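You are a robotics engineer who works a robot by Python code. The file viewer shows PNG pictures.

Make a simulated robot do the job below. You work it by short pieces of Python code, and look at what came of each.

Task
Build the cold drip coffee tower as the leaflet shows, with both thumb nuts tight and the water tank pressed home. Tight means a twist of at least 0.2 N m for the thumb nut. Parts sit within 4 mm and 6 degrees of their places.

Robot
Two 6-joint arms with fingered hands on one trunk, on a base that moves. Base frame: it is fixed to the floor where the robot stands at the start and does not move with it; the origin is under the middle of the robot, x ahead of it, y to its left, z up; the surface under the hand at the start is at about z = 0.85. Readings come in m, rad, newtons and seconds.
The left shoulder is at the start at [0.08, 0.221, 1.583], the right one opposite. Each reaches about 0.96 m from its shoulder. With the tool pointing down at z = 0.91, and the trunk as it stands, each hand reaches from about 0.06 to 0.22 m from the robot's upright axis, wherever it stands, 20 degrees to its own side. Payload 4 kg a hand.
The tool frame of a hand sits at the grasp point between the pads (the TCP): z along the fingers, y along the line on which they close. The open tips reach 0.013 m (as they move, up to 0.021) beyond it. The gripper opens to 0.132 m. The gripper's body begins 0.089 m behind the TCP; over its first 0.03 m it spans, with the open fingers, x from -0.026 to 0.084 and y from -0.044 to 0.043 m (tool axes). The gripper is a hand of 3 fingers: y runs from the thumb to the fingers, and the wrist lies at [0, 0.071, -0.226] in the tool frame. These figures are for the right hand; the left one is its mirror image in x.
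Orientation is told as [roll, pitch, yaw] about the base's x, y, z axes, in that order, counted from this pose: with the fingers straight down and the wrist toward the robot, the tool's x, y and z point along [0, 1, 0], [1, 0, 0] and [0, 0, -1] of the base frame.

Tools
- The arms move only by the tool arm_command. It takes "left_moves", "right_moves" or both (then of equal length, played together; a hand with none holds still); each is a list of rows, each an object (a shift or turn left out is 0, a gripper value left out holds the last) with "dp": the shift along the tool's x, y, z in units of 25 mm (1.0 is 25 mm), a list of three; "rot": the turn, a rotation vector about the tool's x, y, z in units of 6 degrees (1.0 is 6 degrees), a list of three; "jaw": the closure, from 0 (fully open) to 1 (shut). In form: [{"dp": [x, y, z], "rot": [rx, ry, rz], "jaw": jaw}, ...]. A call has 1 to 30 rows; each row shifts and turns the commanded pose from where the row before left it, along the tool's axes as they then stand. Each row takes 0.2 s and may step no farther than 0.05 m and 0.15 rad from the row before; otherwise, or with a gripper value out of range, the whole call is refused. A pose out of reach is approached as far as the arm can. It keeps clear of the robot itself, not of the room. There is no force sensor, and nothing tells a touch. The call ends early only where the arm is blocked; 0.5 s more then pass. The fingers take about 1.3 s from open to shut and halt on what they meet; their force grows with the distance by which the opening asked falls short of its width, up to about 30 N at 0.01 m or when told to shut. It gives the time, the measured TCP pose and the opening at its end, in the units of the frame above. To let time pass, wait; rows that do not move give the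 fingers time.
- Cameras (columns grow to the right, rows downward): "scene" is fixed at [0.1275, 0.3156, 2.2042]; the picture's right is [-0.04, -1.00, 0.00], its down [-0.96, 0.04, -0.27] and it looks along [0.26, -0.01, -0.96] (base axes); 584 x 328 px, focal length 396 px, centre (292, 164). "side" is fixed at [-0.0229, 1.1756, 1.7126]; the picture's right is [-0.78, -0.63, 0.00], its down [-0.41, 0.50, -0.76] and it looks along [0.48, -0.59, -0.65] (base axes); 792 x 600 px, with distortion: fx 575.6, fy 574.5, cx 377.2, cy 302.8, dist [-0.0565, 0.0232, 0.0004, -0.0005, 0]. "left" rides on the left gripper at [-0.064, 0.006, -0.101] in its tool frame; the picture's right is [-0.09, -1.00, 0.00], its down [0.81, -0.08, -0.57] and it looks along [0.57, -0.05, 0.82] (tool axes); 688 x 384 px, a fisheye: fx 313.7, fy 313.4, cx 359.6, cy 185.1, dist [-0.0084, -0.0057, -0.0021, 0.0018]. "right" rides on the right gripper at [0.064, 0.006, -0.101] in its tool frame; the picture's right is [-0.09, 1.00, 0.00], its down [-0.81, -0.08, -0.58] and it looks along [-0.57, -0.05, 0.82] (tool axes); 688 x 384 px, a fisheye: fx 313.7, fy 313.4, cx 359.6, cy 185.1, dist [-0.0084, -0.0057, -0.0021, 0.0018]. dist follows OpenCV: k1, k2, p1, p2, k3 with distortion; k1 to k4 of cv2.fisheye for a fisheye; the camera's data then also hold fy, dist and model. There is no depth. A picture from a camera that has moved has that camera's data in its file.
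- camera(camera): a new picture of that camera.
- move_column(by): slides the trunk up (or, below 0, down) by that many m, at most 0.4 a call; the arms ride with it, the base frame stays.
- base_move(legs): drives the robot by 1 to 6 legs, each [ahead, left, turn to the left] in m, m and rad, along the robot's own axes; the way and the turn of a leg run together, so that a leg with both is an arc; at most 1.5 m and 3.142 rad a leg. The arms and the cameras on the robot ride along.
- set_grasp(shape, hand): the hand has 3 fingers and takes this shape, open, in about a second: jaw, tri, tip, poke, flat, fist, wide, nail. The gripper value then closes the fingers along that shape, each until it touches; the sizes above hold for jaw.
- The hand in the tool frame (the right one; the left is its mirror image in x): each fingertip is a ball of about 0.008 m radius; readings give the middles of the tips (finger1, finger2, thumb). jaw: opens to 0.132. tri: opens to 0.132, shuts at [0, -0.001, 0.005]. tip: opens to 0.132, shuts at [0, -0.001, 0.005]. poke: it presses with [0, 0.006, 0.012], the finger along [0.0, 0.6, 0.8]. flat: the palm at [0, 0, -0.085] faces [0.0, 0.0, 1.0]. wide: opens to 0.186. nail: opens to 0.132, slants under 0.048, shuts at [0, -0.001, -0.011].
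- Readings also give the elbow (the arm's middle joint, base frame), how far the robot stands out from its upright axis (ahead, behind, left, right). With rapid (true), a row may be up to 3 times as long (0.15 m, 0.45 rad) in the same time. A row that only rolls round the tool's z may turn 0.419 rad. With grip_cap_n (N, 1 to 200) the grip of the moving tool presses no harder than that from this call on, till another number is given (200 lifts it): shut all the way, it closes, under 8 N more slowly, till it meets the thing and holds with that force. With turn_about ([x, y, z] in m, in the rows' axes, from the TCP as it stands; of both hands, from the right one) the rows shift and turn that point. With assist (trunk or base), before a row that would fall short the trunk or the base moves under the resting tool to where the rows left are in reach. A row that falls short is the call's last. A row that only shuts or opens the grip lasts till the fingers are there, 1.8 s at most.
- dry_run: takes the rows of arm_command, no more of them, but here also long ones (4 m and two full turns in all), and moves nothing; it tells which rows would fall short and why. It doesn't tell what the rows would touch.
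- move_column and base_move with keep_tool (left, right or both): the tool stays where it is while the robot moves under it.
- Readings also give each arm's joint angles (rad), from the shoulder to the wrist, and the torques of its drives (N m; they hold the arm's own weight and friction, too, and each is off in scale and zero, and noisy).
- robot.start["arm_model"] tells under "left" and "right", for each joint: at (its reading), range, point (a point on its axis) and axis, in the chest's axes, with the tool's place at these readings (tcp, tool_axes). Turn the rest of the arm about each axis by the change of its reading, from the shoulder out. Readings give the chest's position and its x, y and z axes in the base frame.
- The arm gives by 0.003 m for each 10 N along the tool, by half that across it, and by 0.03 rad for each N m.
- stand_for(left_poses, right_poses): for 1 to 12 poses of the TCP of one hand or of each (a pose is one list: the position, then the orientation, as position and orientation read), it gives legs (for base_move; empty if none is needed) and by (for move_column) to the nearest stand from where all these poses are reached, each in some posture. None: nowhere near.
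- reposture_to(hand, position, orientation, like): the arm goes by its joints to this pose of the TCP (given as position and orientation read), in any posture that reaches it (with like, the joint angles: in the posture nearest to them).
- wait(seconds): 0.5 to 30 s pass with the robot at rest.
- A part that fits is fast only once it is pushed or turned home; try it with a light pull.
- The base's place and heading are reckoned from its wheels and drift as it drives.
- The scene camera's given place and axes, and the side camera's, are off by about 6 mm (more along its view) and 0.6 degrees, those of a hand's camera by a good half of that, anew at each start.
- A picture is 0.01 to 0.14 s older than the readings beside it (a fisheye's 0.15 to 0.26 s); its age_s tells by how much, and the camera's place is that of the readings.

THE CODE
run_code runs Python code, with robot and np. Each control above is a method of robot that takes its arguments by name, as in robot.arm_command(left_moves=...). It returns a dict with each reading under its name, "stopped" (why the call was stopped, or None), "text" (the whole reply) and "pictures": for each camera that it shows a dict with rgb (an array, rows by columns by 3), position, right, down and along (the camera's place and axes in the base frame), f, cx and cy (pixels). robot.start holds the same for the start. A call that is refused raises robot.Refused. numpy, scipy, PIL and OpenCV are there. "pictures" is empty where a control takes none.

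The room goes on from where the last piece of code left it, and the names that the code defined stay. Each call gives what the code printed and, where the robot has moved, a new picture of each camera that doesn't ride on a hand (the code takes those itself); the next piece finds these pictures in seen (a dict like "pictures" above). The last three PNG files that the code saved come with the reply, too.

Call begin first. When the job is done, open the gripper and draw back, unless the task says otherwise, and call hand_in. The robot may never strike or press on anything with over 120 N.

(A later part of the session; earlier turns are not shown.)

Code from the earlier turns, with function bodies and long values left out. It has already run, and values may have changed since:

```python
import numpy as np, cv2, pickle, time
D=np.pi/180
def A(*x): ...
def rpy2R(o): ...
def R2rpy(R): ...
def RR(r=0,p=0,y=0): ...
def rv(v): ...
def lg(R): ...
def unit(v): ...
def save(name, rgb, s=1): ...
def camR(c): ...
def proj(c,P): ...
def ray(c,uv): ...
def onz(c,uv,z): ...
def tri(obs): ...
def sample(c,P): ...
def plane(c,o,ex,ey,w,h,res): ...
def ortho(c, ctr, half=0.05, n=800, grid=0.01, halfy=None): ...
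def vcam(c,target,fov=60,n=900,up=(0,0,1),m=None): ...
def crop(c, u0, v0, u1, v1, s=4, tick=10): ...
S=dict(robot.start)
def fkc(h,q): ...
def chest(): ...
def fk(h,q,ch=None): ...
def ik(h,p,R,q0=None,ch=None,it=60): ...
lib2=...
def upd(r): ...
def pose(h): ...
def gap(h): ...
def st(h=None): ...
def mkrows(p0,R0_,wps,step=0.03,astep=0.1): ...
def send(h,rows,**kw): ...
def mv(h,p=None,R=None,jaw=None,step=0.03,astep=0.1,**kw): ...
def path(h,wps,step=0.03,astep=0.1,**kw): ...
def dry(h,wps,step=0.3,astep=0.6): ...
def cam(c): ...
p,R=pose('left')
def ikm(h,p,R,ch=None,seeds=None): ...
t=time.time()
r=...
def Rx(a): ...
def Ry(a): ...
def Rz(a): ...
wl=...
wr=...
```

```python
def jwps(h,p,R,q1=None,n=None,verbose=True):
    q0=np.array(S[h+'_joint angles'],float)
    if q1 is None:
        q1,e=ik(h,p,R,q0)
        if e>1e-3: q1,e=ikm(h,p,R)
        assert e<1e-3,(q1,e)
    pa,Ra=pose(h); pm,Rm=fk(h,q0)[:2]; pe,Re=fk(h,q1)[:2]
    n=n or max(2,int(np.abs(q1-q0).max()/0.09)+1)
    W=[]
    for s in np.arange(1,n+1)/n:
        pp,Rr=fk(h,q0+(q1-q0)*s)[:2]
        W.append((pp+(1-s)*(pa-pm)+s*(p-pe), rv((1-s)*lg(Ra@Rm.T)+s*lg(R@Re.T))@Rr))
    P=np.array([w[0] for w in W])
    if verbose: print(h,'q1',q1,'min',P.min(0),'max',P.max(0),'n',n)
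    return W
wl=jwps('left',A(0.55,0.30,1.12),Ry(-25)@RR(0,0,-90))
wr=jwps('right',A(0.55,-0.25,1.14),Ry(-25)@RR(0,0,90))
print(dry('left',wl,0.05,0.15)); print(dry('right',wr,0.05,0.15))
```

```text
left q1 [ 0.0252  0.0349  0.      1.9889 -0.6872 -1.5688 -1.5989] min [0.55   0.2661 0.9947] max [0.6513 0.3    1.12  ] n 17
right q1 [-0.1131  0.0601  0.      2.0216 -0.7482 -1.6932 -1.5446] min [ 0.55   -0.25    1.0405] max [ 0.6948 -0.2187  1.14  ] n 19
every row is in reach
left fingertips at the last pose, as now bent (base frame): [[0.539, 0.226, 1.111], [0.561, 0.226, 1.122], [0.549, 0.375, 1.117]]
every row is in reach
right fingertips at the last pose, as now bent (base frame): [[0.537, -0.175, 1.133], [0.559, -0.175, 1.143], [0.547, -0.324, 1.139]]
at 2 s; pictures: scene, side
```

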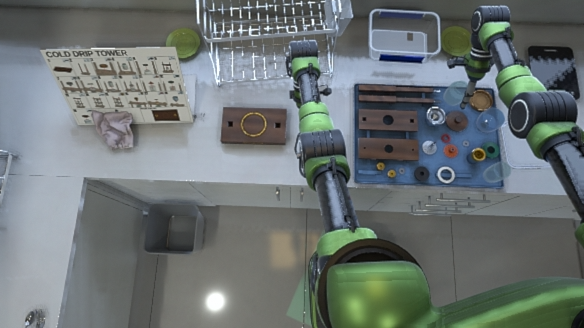

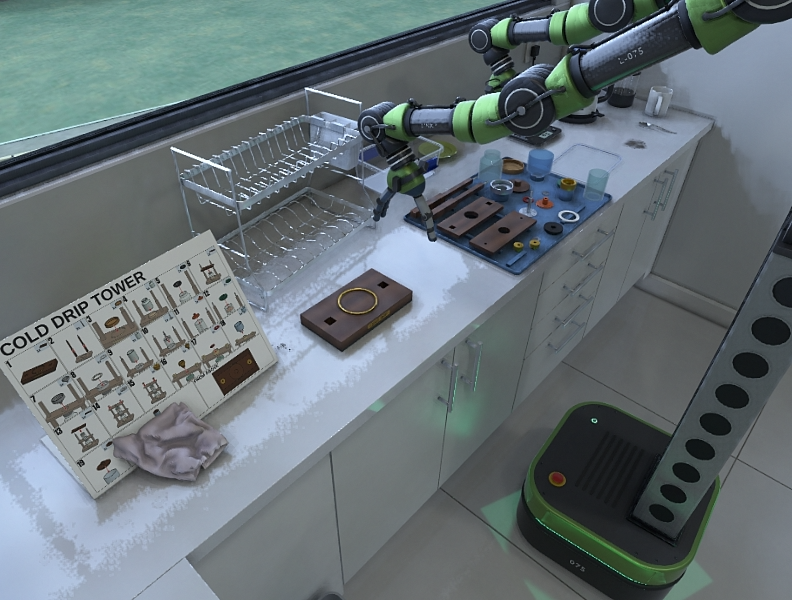

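```python
t=time.time()
r=path('left',wl,0.05,0.15); st('left')
r=path('right',wr,0.05,0.15); st('right')
print(time.time()-t)
r=upd(robot.base_move(legs=[[0.02,0.32,0]])); print(r['text'])
print(time.time()-t)
c=cam('left'); save('a.png',c['rgb'][::-1,::-1],2)
c=cam('right'); save('b.png',c['rgb'][::-1,::-1],2)
```

```text
left p [0.5479 0.2998 1.1206] rpy [ 24.8   0.2 -89.8] gap 0.1321 q [0.019, 0.021, 0.0, 2.009, -0.695, -1.578, -1.597] t 6.4 stopped None
right p [ 0.5475 -0.2503  1.141 ] rpy [-25.2   0.1  90.1] gap 0.1317 q [-0.11, 0.045, 0.0, 2.042, -0.749, -1.693, -1.548] t 11.4 stopped None
8.206337690353394
time_s: 13.8
left_position: [0.5652, 0.6198, 1.1205]
left_orientation: [0.433, 0.005, -1.563]
left_finger_gap: 0.1321
left_shape: jaw
left_fingertips: [[-0.0117, 0.0743, 0.006], [0.0114, 0.0737, 0.0049], [-0.0001, -0.0746, 0.0038]]
left_joint angles: [0.019, 0.023, 0.0, 2.005, -0.695, -1.578, -1.597]
left_joint torques: [-0.31, 13.85, 0.88, 5.01, -0.4, 0.62, 0.18]
left_elbow: [0.1435, 0.5444, 1.2101]
right_position: [0.5665, 0.0675, 1.1403]
right_orientation: [-0.439, -0.002, 1.572]
right_finger_gap: 0.1317
right_shape: jaw
right_fingertips: [[0.0118, 0.0733, 0.0056], [-0.0118, 0.0738, 0.005], [-0.0002, -0.0744, 0.0035]]
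right_joint angles: [-0.11, 0.044, 0.0, 2.046, -0.749, -1.693, -1.548]
right_joint torques: [-0.49, 11.31, -1.17, 6.95, -0.43, 0.2, 0.18]
right_elbow: [0.1519, 0.1048, 1.2101]
trunk travel left (down, up): [-0.836, 0.004]
robot x, y, heading: [0.0182, 0.32, 0.008]
stands out: [0.571, 0.29, 0.384, 0.34]
chest position: [0.0219, 0.316, 1.5819]
chest axes: [[1.0, 0.0028, -0.0016], [-0.0028, 1.0, 0.0025], [0.0016, -0.0025, 1.0]]
9.95174264907837
at 14 s; pictures: scene, side, a.png, b.png
```

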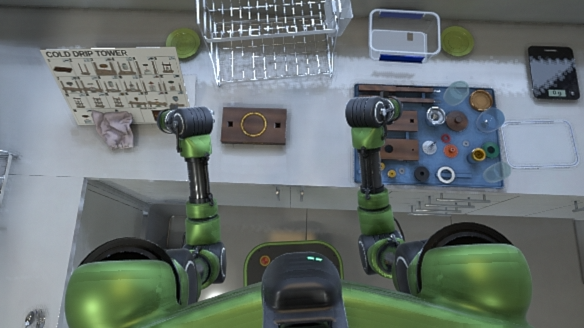

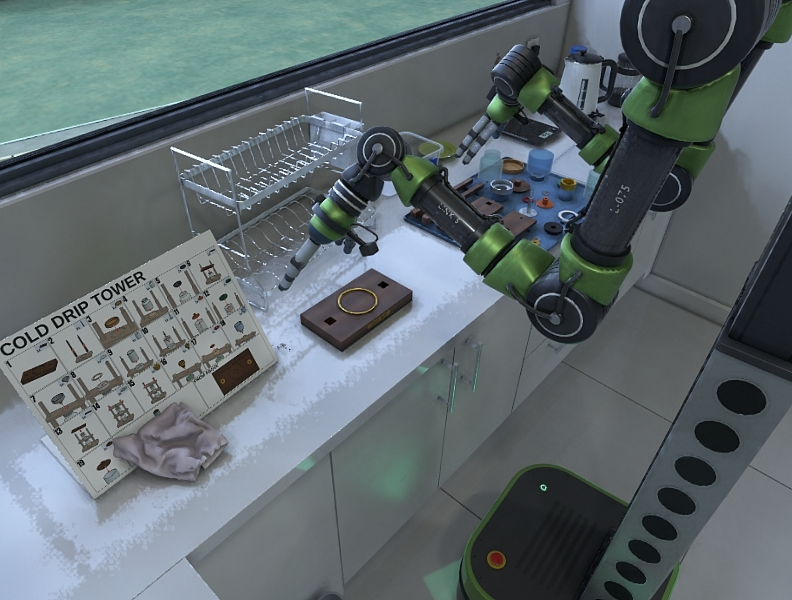

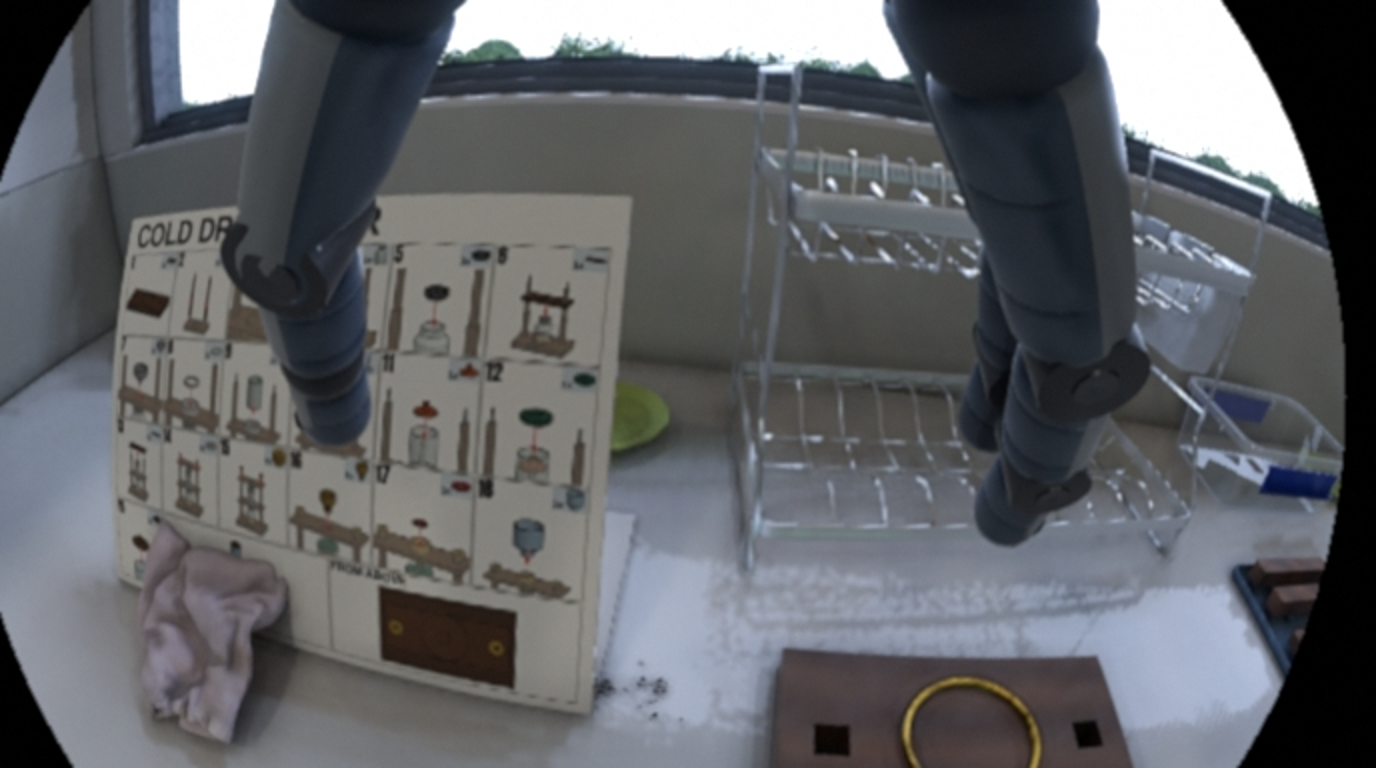

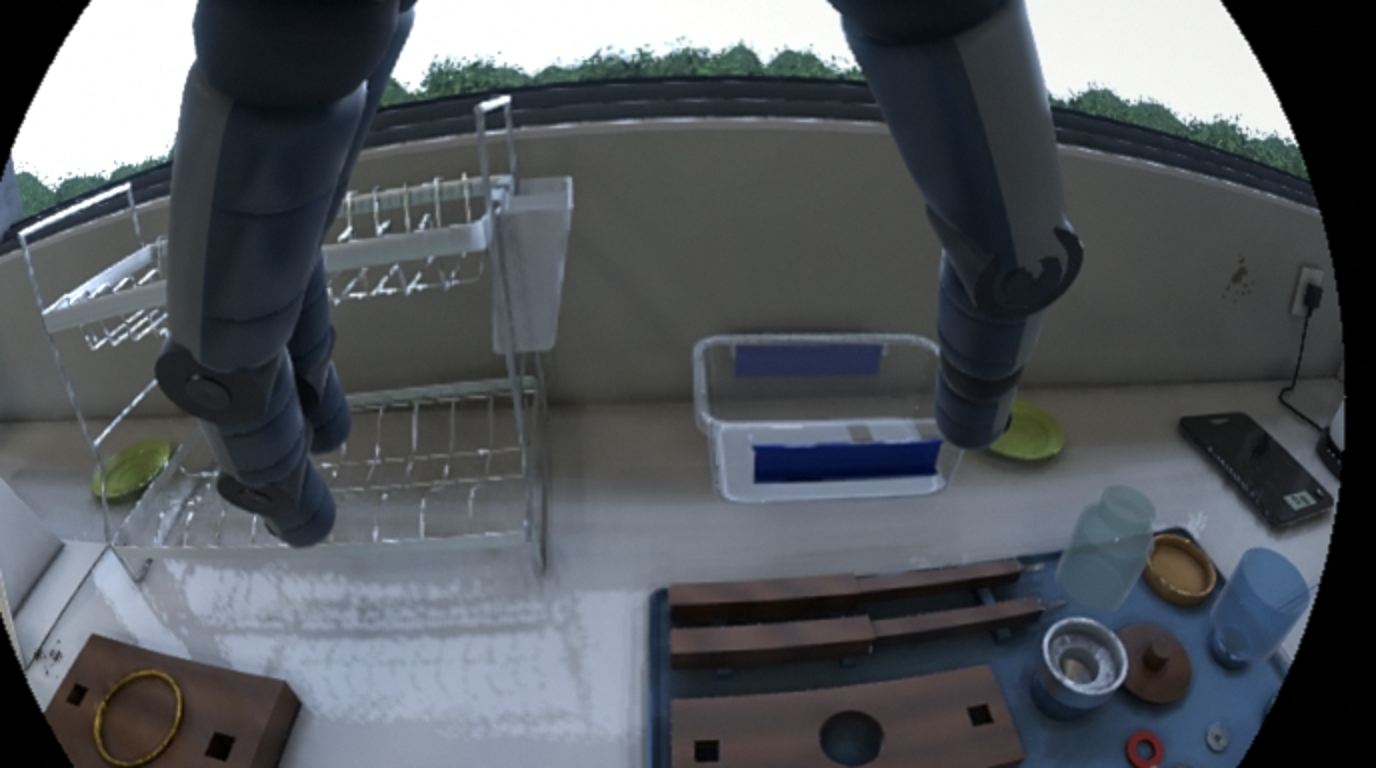

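```python
CAMT={'left':(A(-0.064,0.006,-0.101),np.array([[-0.09,-1,0],[0.81,-0.08,-0.57],[0.57,-0.05,0.82]]).T),
      'right':(A(0.064,0.006,-0.101),np.array([[-0.09,1,0],[-0.81,-0.08,-0.58],[-0.57,-0.05,0.82]]).T)}
for h in CAMT:
    c=cam(h); p,R=pose(h)
    CAMT[h]=(R.T@(c['position']-p), R.T@camR(c)); print(CAMT[h])
LO=A(0.680,1.075,0.842); Lu=unit(A(0.672,0.654,0.842)-LO); Lv=A(0.823,0.649,1.104)-A(0.672,0.654,0.842); Lv=unit(Lv-Lu*(Lv@Lu)); Ln=np.cross(Lu,Lv)
print(Lu,Lv,Ln)
def campose(h,cpos,R): return cpos-R@CAMT[h][0]
LP=[]
def leafshot(u,v,d=0.18,yaw=0,tilt=-25):
    R=Rz(yaw)@Ry(tilt)@RR(0,0,-90)
    al=R@CAMT['left'][1][:,2]
    T=LO+u*Lu+v*Lv
    cp=T-al*d/abs(al@Ln)
    p=campose('left',cp,R)
    path('left',jwps('left',p,R,verbose=False),0.05,0.15); robot.wait(seconds=0.5); 
    c=cam('left'); LP.append(c); st('left'); return c
def leafrect(c,u0,v0,u1,v1,res=0.00015): return plane(c,LO+u0*Lu+v1*Lv,Lu,-Lv,u1-u0,v1-v0,res)
for i,u in enumerate([0.34,0.21,0.08]):
    c=leafshot(u,0.215)
    save('abc'[i]+'.png',leafrect(c,u-0.09,0.125,u+0.09,0.29))
```

```text
(array([-0.0639,  0.0072, -0.1027]), array([[-0.0917,  0.8155,  0.5715],
       [-0.9958, -0.0755, -0.0522],
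       [ 0.0007, -0.5739,  0.8188]]))
(array([ 0.0645,  0.0066, -0.1014]), array([[-0.0915, -0.8139, -0.5739],
       [ 0.9958, -0.0754, -0.0518],
       [-0.0011, -0.5762,  0.8173]]))
[-0.019  -0.9998  0.    ] [ 0.4994 -0.0095  0.8663] [-0.8662  0.0165  0.4995]
left p [0.7295 0.7327 1.0515] rpy [ 25.   -0.2 -90.1] gap 0.1321 q [0.22, 0.457, 0.0, 1.21, -0.644, -1.168, -1.527] t 17.0 stopped None
left p [0.726  0.8613 1.0538] rpy [ 25.   -0.2 -90.1] gap 0.1321 q [0.436, 0.595, 0.0, 0.988, -0.56, -0.976, -1.677] t 18.9 stopped None
Traceback (most recent call last):
  File "code9", line 21, in <module>
    c=leafshot(u,0.215)
  File "code9", line 17, in leafshot
    path('left',jwps('left',p,R,verbose=False),0.05,0.15); robot.wait(seconds=0.5);
                ~~~~^^^^^^^^^^^^^^^^^^^^^^^^^^
  File "code7", line 7, in jwps
    assert e<1e-3,(q1,e)
           ^^^^^^
AssertionError: (array([ 0.6083,  0.9053,  0.    ,  0.4219, -0.5813, -0.659 , -1.6786]), np.float64(0.01614663235661985))
at 19 s; pictures: scene, side, a.png, b.png
```

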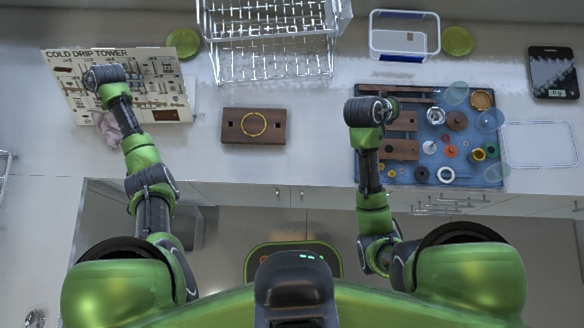

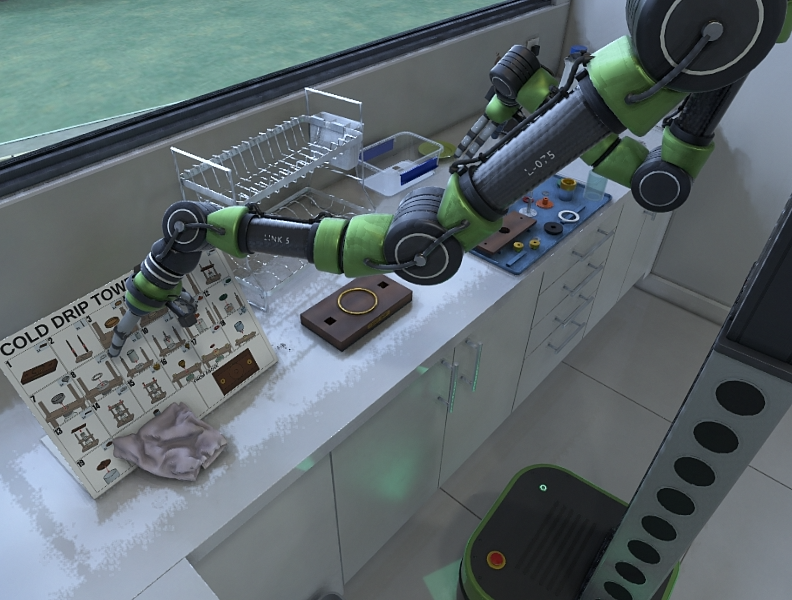

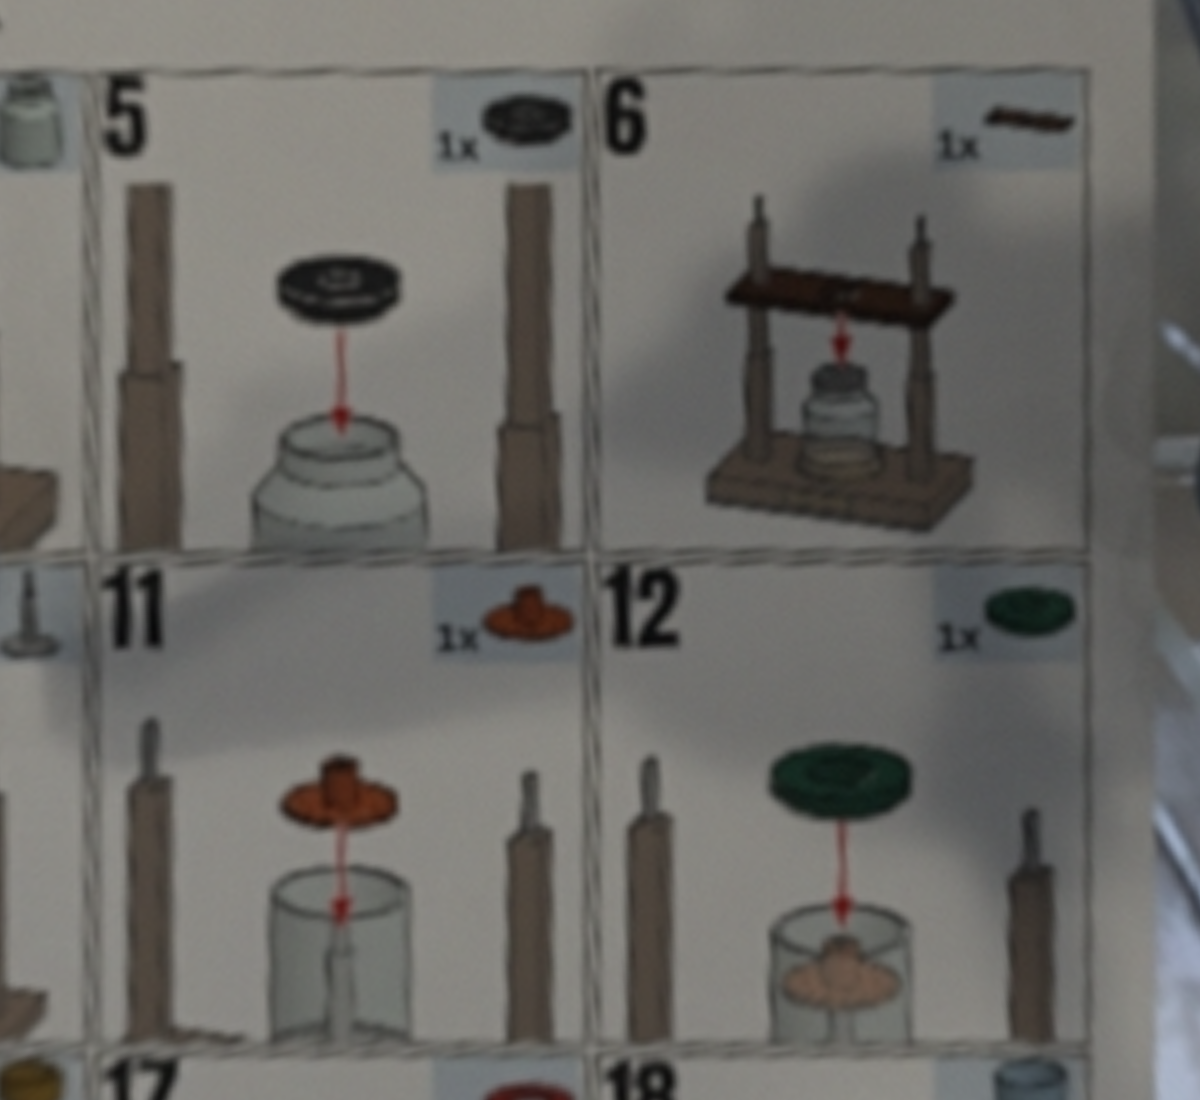

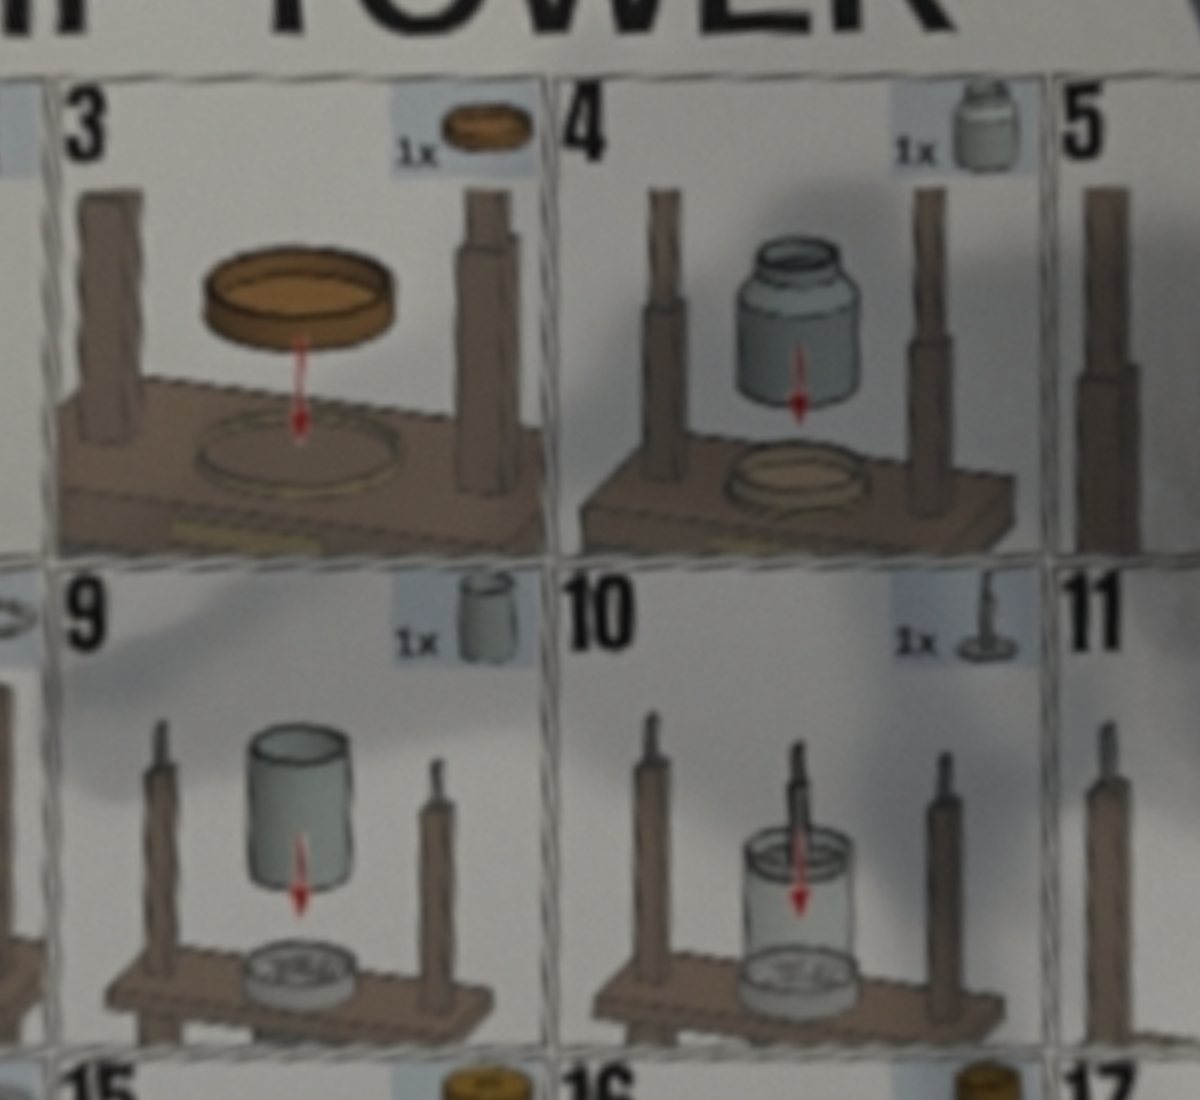

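```python
p,R=pose('left'); mv('left',p+A(-0.05,0,0.02),R)
r=upd(robot.move_column(by=-0.13,keep_tool='both')); print(r['stopped'],S['chest position']); st()
def bright(im,g=1.6): return np.clip(im.astype(float)*g,0,255)
c=leafshot(0.08,0.215,yaw=10); save('a.png',bright(leafrect(c,-0.01,0.125,0.17,0.29)))
c=leafshot(0.08,0.09,d=0.20,yaw=10); save('b.png',bright(leafrect(c,-0.01,-0.005,0.17,0.16)))
c=leafshot(0.21,0.09,d=0.20,yaw=0); save('c.png',bright(leafrect(c,0.12,-0.005,0.30,0.16)))
```

```text
None [0.0229, 0.3222, 1.454]
left p [0.6769 0.8608 1.0728] rpy [ 25.   -0.1 -90.1] gap 0.1321 q [0.473, 0.524, 0.0, 1.546, -0.442, -1.389, -1.96] t 22.9 stopped None
right p [0.5667 0.0718 1.1429] rpy [-25.3   0.1  90.2] gap 0.1317 q [-0.11, 0.248, 0.0, 2.232, -0.824, -1.97, -1.834] t 22.9 stopped None
left p [0.7282 0.9793 1.0547] rpy [ 25.2   0.1 -80. ] gap 0.1321 q [0.569, 0.834, 0.0, 0.939, -0.534, -1.155, -1.745] t 25.7 stopped None
left p [0.6486 0.9784 0.9568] rpy [ 25.2   0.1 -80.1] gap 0.1321 q [0.641, 0.578, 0.0, 1.107, -0.513, -1.047, -1.768] t 27.4 stopped None
left p [0.6481 0.8596 0.9556] rpy [ 24.9  -0.3 -89.9] gap 0.1321 q [0.497, 0.38, 0.0, 1.421, -0.464, -1.141, -1.861] t 29.5 stopped None
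at 30 s; pictures: scene, side, a.png, b.png, c.png
```

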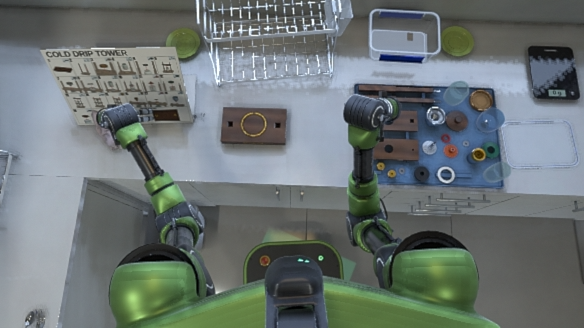

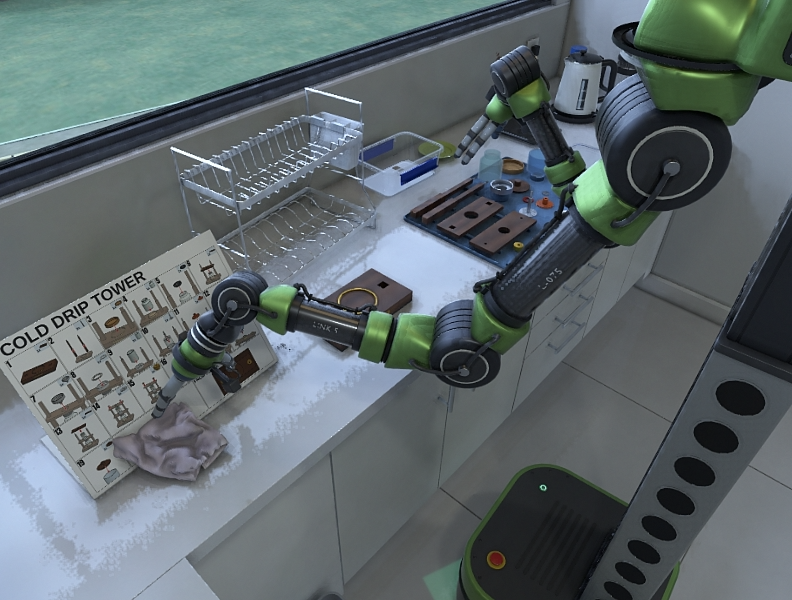

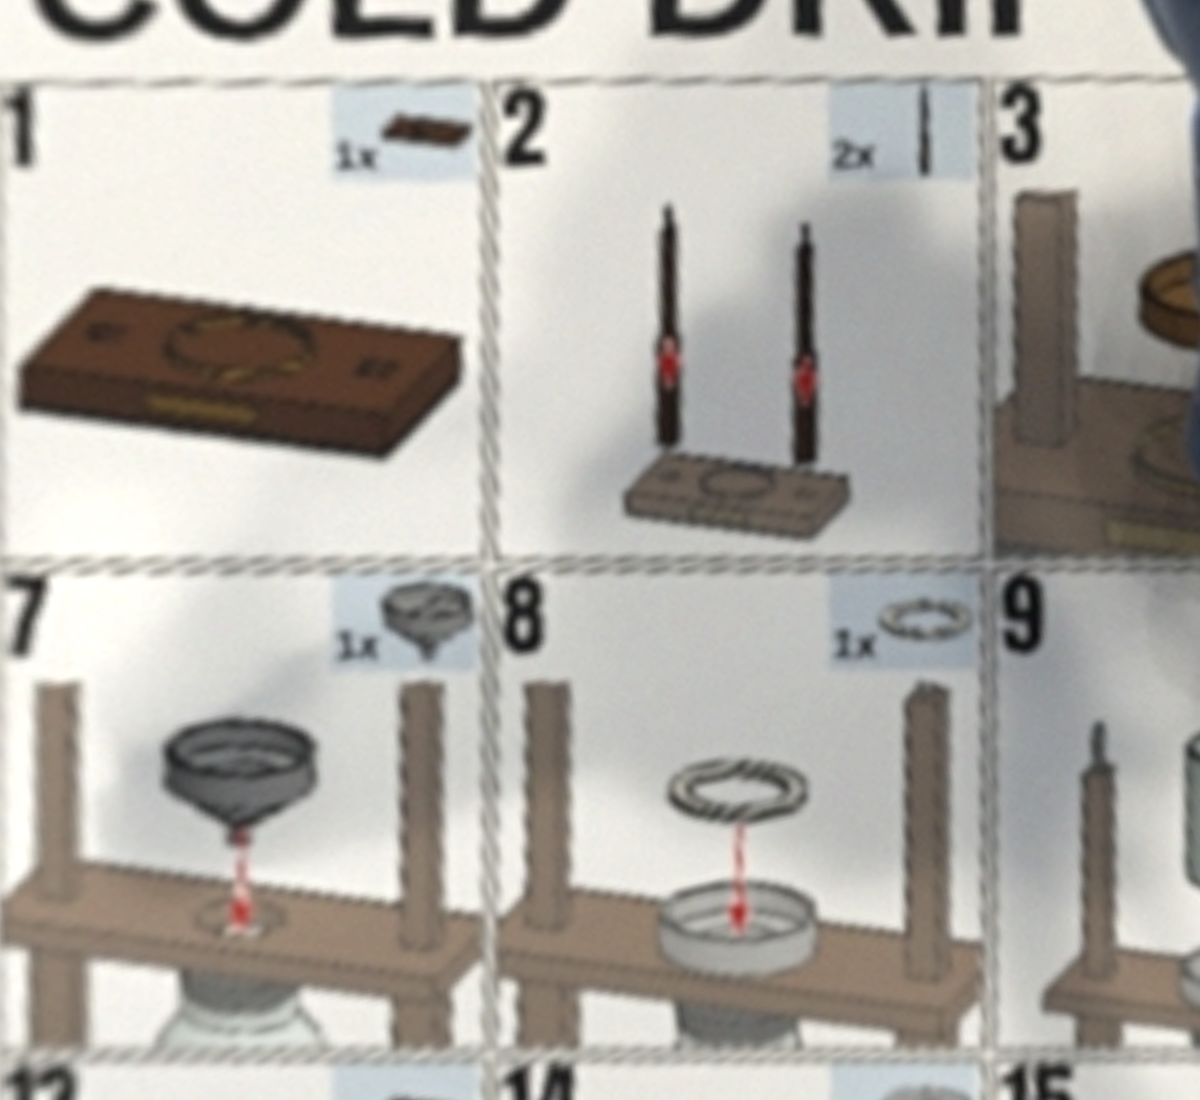

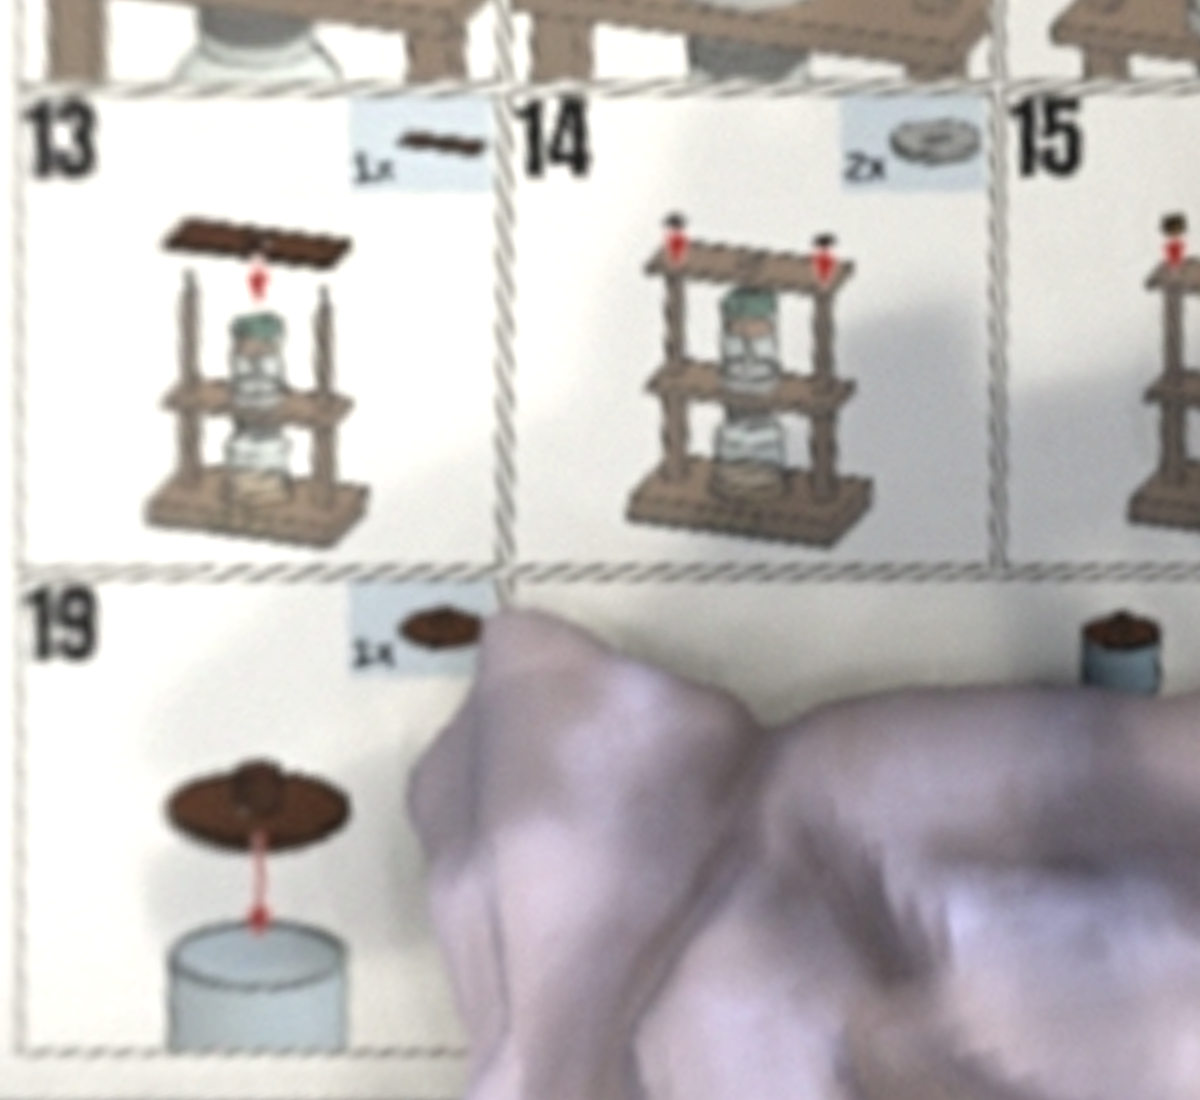

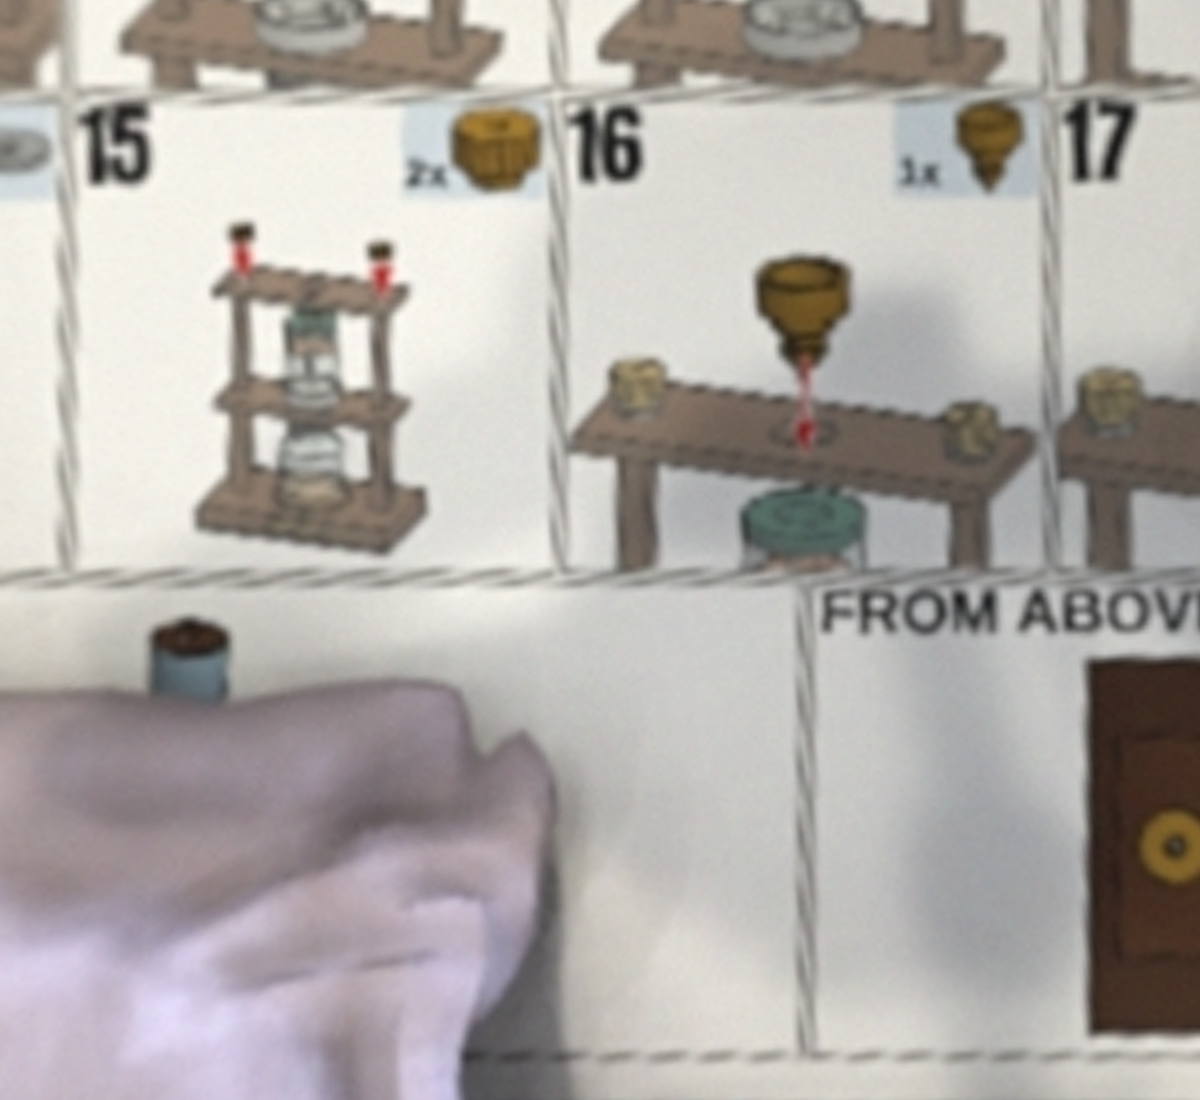

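```python
c=leafshot(0.34,0.09,d=0.19,yaw=0); save('a.png',bright(leafrect(c,0.25,-0.005,0.43,0.16),1.5))
R=Ry(-10)@RR(0,0,-100)
path('left',jwps('left',A(0.58,0.66,1.10),R),0.05,0.15); st()
r=upd(robot.move_column(by=0.03,keep_tool='both')); print(r['text'])
```

```text
left p [0.657  0.7334 0.9484] rpy [ 24.8   0.3 -89.9] gap 0.1321 q [0.25, 0.267, 0.0, 1.562, -0.606, -1.285, -1.653] t 31.8 stopped None
left q1 [ 0.1072  0.3386  0.      1.9852 -0.6781 -1.851  -2.1477] min [0.58   0.66   0.9716] max [0.651  0.7259 1.1   ] n 7
left p [0.58   0.6593 1.0996] rpy [ 10.    1.7 -99.9] gap 0.1321 q [0.108, 0.326, 0.0, 2.005, -0.677, -1.857, -2.15] t 34.4 stopped None
right p [0.566  0.0719 1.1407] rpy [-25.2   0.2  90.2] gap 0.1317 q [-0.11, 0.248, 0.0, 2.229, -0.822, -1.969, -1.833] t 34.4 stopped None
time_s: 35.8
left_position: [0.5801, 0.6597, 1.0996]
left_orientation: [0.173, 0.029, -1.743]
left_finger_gap: 0.1321
left_shape: jaw
left_fingertips: [[-0.0117, 0.0743, 0.006], [0.0114, 0.0737, 0.0049], [-0.0001, -0.0746, 0.0038]]
left_joint angles: [0.108, 0.288, 0.0, 1.976, -0.665, -1.801, -2.107]
left_joint torques: [-0.2, 19.01, 1.11, 5.02, -0.35, 0.46, 0.15]
left_elbow: [0.2412, 0.5548, 1.1315]
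right_position: [0.566, 0.0716, 1.1404]
right_orientation: [-0.437, 0.003, 1.574]
right_finger_gap: 0.1317
right_shape: jaw
right_fingertips: [[0.0118, 0.0733, 0.0056], [-0.0118, 0.0738, 0.005], [-0.0002, -0.0744, 0.0035]]
right_joint angles: [-0.11, 0.195, 0.0, 2.203, -0.799, -1.915, -1.772]
right_joint torques: [-0.22, 13.84, -1.57, 5.8, -0.35, 0.34, 0.05]
right_elbow: [0.2067, 0.1118, 1.1206]
trunk travel left (down, up): [-0.736, 0.104]
robot x, y, heading: [0.0182, 0.3203, 0.008]
stands out: [0.588, 0.29, 0.424, 0.338]
chest position: [0.0229, 0.3215, 1.4806]
chest axes: [[1.0, 0.0029, -0.0027], [-0.0029, 1.0, -0.0003], [0.0027, 0.0003, 1.0]]
at 36 s; pictures: scene, side, a.png
```

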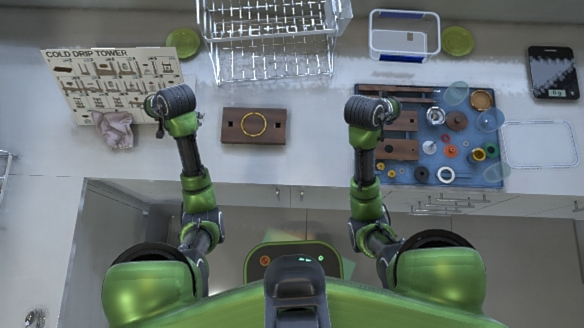

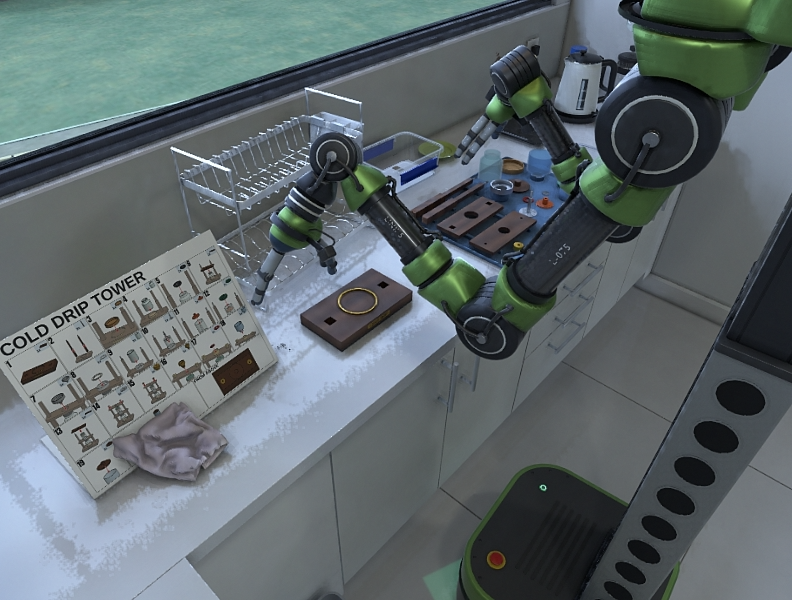

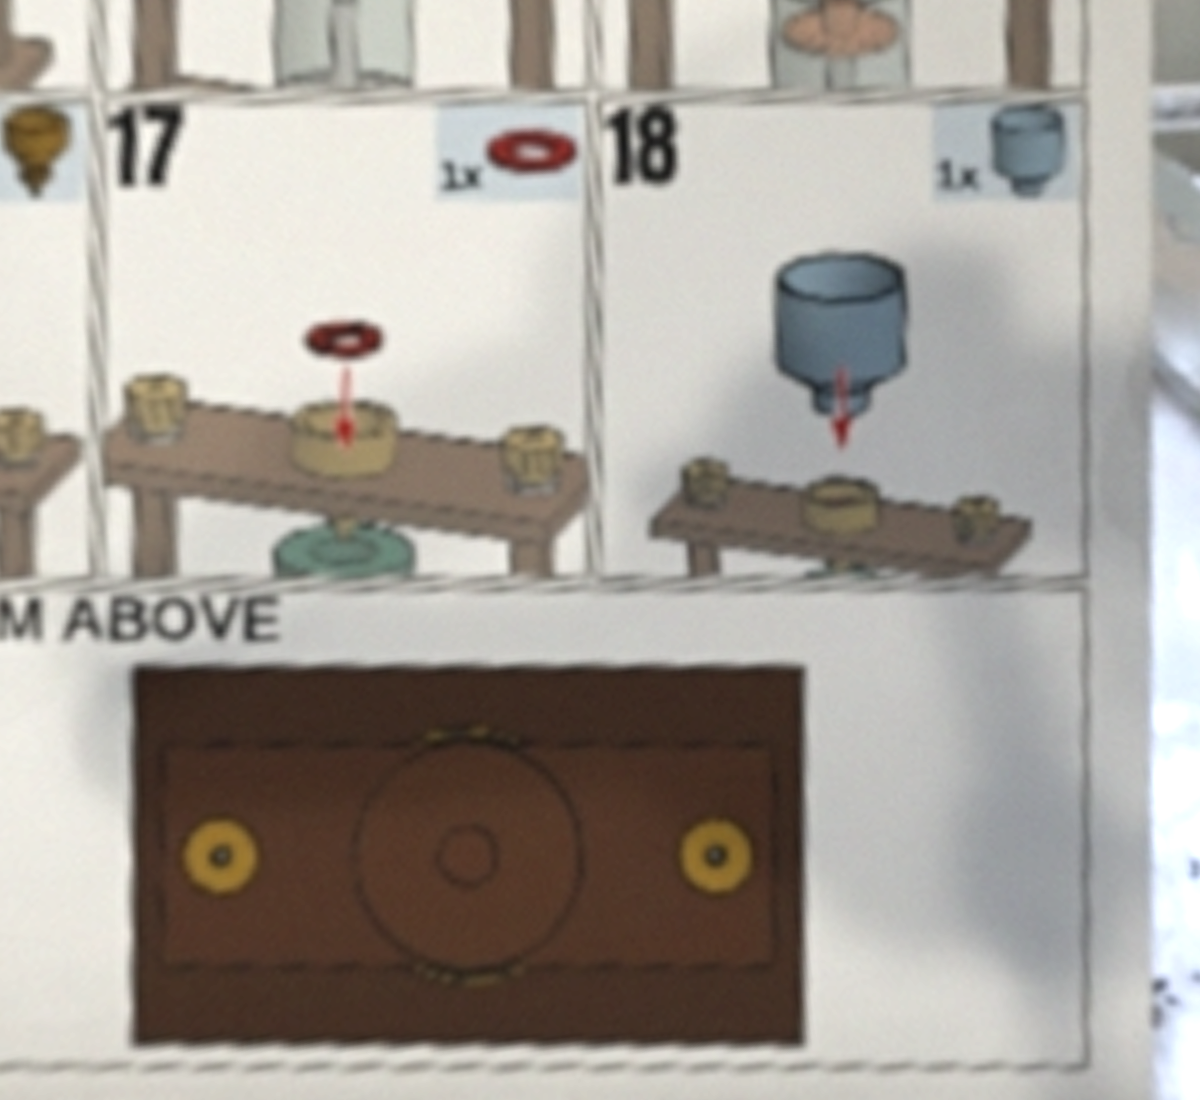

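```python
sc=seen['scene']; sd=seen['side']
print('base front',tri([(sc,(265,260)),(sd,(497,560))]))
for z in [0.2,0.25,0.3]: print(onz(sc,(295,241),z))
print('handle',tri([(sc,(278,192)),(sd,(456,366))]))
print('floor line',onz(sc,(295,208),0.0),onz(sc,(295,208),0.1))
r=robot.camera(camera='right'); print(r.keys())
for n,uv,z in [('coaster',(481,100),0.865),('carafe',(455,97),0.9),('tank',(488,120),0.9),('cyl',(496,172),0.89),('green',(491,150),0.86),('nut',(380,166),0.87),('post',(400,89),0.88),('post',(400,99),0.88)]: print(n,onz(sc,uv,z))
print('rack',tri([(sc,(207,41)),(sd,(242,208))]),tri([(sc,(218,84)),(sd,(266,307))]))
```

```text
base front (array([0.1805, 0.4413, 0.2453]), [array([0.4, 2.5]), array([-4.1, -2.4])])
[0.2793 0.2938 0.2   ]
[0.2755 0.2944 0.25  ]
[0.2717 0.2949 0.3   ]
handle (array([0.414 , 0.3535, 0.7494]), [array([0.5, 1.7]), array([-2.6, -1.4])])
floor line [0.4764 0.2832 0.    ] [0.4606 0.2847 0.1   ]
dict_keys(['stopped', 'text', 'taken', 'pictures'])
coaster [ 0.7081 -0.4056  0.865 ]
carafe [ 0.7087 -0.2956  0.9   ]
tank [ 0.6157 -0.3983  0.9   ]
cyl [ 0.4289 -0.3977  0.89  ]
green [ 0.5168 -0.4108  0.86  ]
nut [ 0.473  -0.0076  0.87  ]
post [ 0.7582 -0.1085  0.88  ]
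post [ 0.7186 -0.1039  0.88  ]
rack (array([0.842 , 0.551 , 1.0992]), [array([0.7, 1.3]), array([-1.8, -1.2])]) (array([0.8121, 0.5585, 0.8534]), [array([1.1, 2.3]), array([-3.4, -2. ])])
at 36 s; pictures: none, as the robot has not moved
```

```python
r=upd(robot.base_move(legs=[[0.055,-0.05,0]])); print(r['stopped'],S['robot x, y, heading'])
upd(robot.wait(seconds=1)); st()
print(robot.camera(camera='right')['text'])
def shot(h,w=0.5):
    if w: upd(robot.wait(seconds=w))
    c=dict(cam(h)); c['tp'],c['tR']=pose(h); c['q']=list(S[h+'_joint angles']); c['h']=h; c['tips']=np.array(S[h+'_fingertips']); c['chest']=chest()
    return c
def look(h,T,d,R):
    al=R@CAMT[h][1][:,2]; return campose(h,np.asarray(T)-al*d,R)
def jmv(h,p,R,**kw):
    W=jwps(h,p,R,verbose=False)
    return path(h,W,0.05,0.15,**kw)
for h in CAMT:
    c=shot(h); p,R=pose(h)
    print(R.T@(c['position']-p), R.T@camR(c))
# reach of planned views
for T in [A(0.58,-0.03,0.86),A(0.58,-0.30,0.86)]:
  for yaw in [60,90,130,160,-100,-130,-170]:
    for tilt in [0,20]:
        R=RR(0,0,yaw)@rv(A(0,tilt*D,0)); p=look('right',T,0.26,R)
        q,e=ikm('right',p,R); print(T,yaw,tilt,p,(R@CAMT['right'][1])[:,2],q if e<1e-3 else '--')
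```

```text
None [0.0729, 0.2702, 0.008]
left p [0.6366 0.6067 1.1003] rpy [  9.6   1.7 -99.9] gap 0.1321 q [0.108, 0.288, 0.0, 1.976, -0.665, -1.803, -2.107] t 38.7 stopped None
right p [0.6225 0.0211 1.1408] rpy [-25.2   0.2  90.2] gap 0.1317 q [-0.11, 0.195, 0.0, 2.203, -0.801, -1.915, -1.77] t 38.7 stopped None
taken
[-0.0637  0.0059 -0.0997] [[-0.0935  0.8141  0.5731]
 [-0.9956 -0.077  -0.053 ]
 [ 0.0011 -0.5755  0.8178]]
[ 0.0647  0.0046 -0.1012] [[-0.0949 -0.8152 -0.5714]
 [ 0.9955 -0.0784 -0.0535]
 [-0.0012 -0.5739  0.8189]]
[ 0.58 -0.03  0.86] 60 0 [0.5101 0.0184 0.9711] [ 0.4711 -0.3318 -0.8173] --
[ 0.58 -0.03  0.86] 60 20 [ 0.5474 -0.0032  0.9934] [ 0.199  -0.1748 -0.9643] --
[ 0.58 -0.03  0.86] 90 0 [ 0.4953 -0.0231  0.9711] [ 0.5739 -0.0518 -0.8173] [ 0.0099 -0.0729  0.      2.0232 -0.7338 -1.8554 -1.828 ]
[ 0.58 -0.03  0.86] 90 20 [ 0.5384 -0.0231  0.9934] [ 0.2597 -0.0518 -0.9643] --
[ 0.58 -0.03  0.86] 130 0 [ 0.5107 -0.0791  0.9711] [ 0.4729  0.3292 -0.8173] [ 0.2387 -0.1292  0.      2.0796 -0.4006 -1.3747 -2.544 ]
[ 0.58 -0.03  0.86] 130 20 [ 0.5437 -0.0514  0.9934] [ 0.2323  0.1272 -0.9643] [-0.0027  0.0941  0.      1.861  -0.726  -1.6485 -2.5677]
[ 0.58 -0.03  0.86] 160 0 [ 0.5445 -0.1072  0.9711] [ 0.245   0.5215 -0.8173] --
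[ 0.58 -0.03  0.86] 160 20 [ 0.5593 -0.0667  0.9934] [ 0.1375  0.2263 -0.9643] [ 0.0578 -0.0023  0.      1.9735  2.6775  1.3546  0.12  ]
[ 0.58 -0.03  0.86] -100 0 [ 0.6622 -0.0515  0.9711] [-0.5562  0.1507 -0.8173] [ 0.3348  0.41    0.      1.3972  0.7218 -1.853   1.6069]
[ 0.58 -0.03  0.86] -100 20 [ 0.6198 -0.044   0.9934] [-0.2468  0.0961 -0.9643] [ 0.3811  0.1019  0.      1.8515  0.7619 -1.7238  1.452 ]
[ 0.58 -0.03  0.86] -130 0 [ 0.6404 -0.0898  0.9711] [-0.4063  0.4086 -0.8173] [ 0.4166  0.2922  0.      1.5723  0.6654 -1.6211  1.9747]
[ 0.58 -0.03  0.86] -130 20 [ 0.6074 -0.062   0.9934] [-0.1656  0.2067 -0.9643] [ 0.3249  0.0029  0.      1.9678  0.5329 -1.4098  1.8866]
[ 0.58 -0.03  0.86] -170 0 [ 0.5879 -0.1146  0.9711] [-0.0486  0.5742 -0.8173] [ 0.4541  0.0921  0.      1.8374  0.3956 -1.3515  2.545 ]
[ 0.58 -0.03  0.86] -170 20 [ 0.5804 -0.0722  0.9934] [ 0.0059  0.2648 -0.9643] [ 0.1714 -0.0478  0.      2.0232 -0.0327 -1.2103  2.6694]
[ 0.58 -0.3   0.86] 60 0 [ 0.5101 -0.2516  0.9711] [ 0.4711 -0.3318 -0.8173] [ 0.5524  0.233   0.      1.6552 -0.7207 -1.7968 -1.7991]
[ 0.58 -0.3   0.86] 60 20 [ 0.5474 -0.2732  0.9934] [ 0.199  -0.1748 -0.9643] [ 0.547   0.5784  0.      1.1504 -0.7686 -1.9388 -1.9307]
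[ 0.58 -0.3   0.86] 90 0 [ 0.4953 -0.2931  0.9711] [ 0.5739 -0.0518 -0.8173] [ 0.675   0.1737  0.      1.7347 -0.5323 -1.4475 -2.3034]
[ 0.58 -0.3   0.86] 90 20 [ 0.5384 -0.2931  0.9934] [ 0.2597 -0.0518 -0.9643] [ 0.535   0.445   0.      1.3682 -0.7606 -1.6471 -2.359 ]
[ 0.58 -0.3   0.86] 130 0 [ 0.5107 -0.3491  0.9711] [ 0.4729  0.3292 -0.8173] --
[ 0.58 -0.3   0.86] 130 20 [ 0.5437 -0.3214  0.9934] [ 0.2323  0.1272 -0.9643] [ 0.5877  0.3026  0.      1.5832 -0.4711 -1.2752 -2.9875]
[ 0.58 -0.3   0.86] 160 0 [ 0.5445 -0.3772  0.9711] [ 0.245   0.5215 -0.8173] [ 0.8949  0.3878  0.      1.4319  0.3605 -1.2199  2.5789]
[ 0.58 -0.3   0.86] 160 20 [ 0.5593 -0.3367  0.9934] [ 0.1375  0.2263 -0.9643] [ 0.6728  0.2559  0.      1.6496 -0.0512 -1.141   2.6947]
[ 0.58 -0.3   0.86] -100 0 [ 0.6622 -0.3215  0.9711] [-0.5562  0.1507 -0.8173] --
[ 0.58 -0.3   0.86] -100 20 [ 0.6198 -0.314   0.9934] [-0.2468  0.0961 -0.9643] [ 0.8406  0.5313  0.      1.2295  0.7822 -1.8993  0.9911]
[ 0.58 -0.3   0.86] -130 0 [ 0.6404 -0.3598  0.9711] [-0.4063  0.4086 -0.8173] [ 0.8126  0.8286  0.      0.6773  0.6922 -1.5933  1.4444]
[ 0.58 -0.3   0.86] -130 20 [ 0.6074 -0.332   0.9934] [-0.1656  0.2067 -0.9643] [ 0.8382  0.4019  0.      1.4357  0.737  -1.596   1.4188]
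[ 0.58 -0.3   0.86] -170 0 [ 0.5879 -0.3846  0.9711] [-0.0486  0.5742 -0.8173] [ 0.8886  0.5666  0.      1.1456  0.6087 -1.3672  2.0616]
[ 0.58 -0.3   0.86] -170 20 [ 0.5804 -0.3422  0.9934] [ 0.0059  0.2648 -0.9643] [ 0.7647  0.2789  0.      1.6173  0.3933 -1.2348  2.0746]
at 40 s; pictures: scene, side
```

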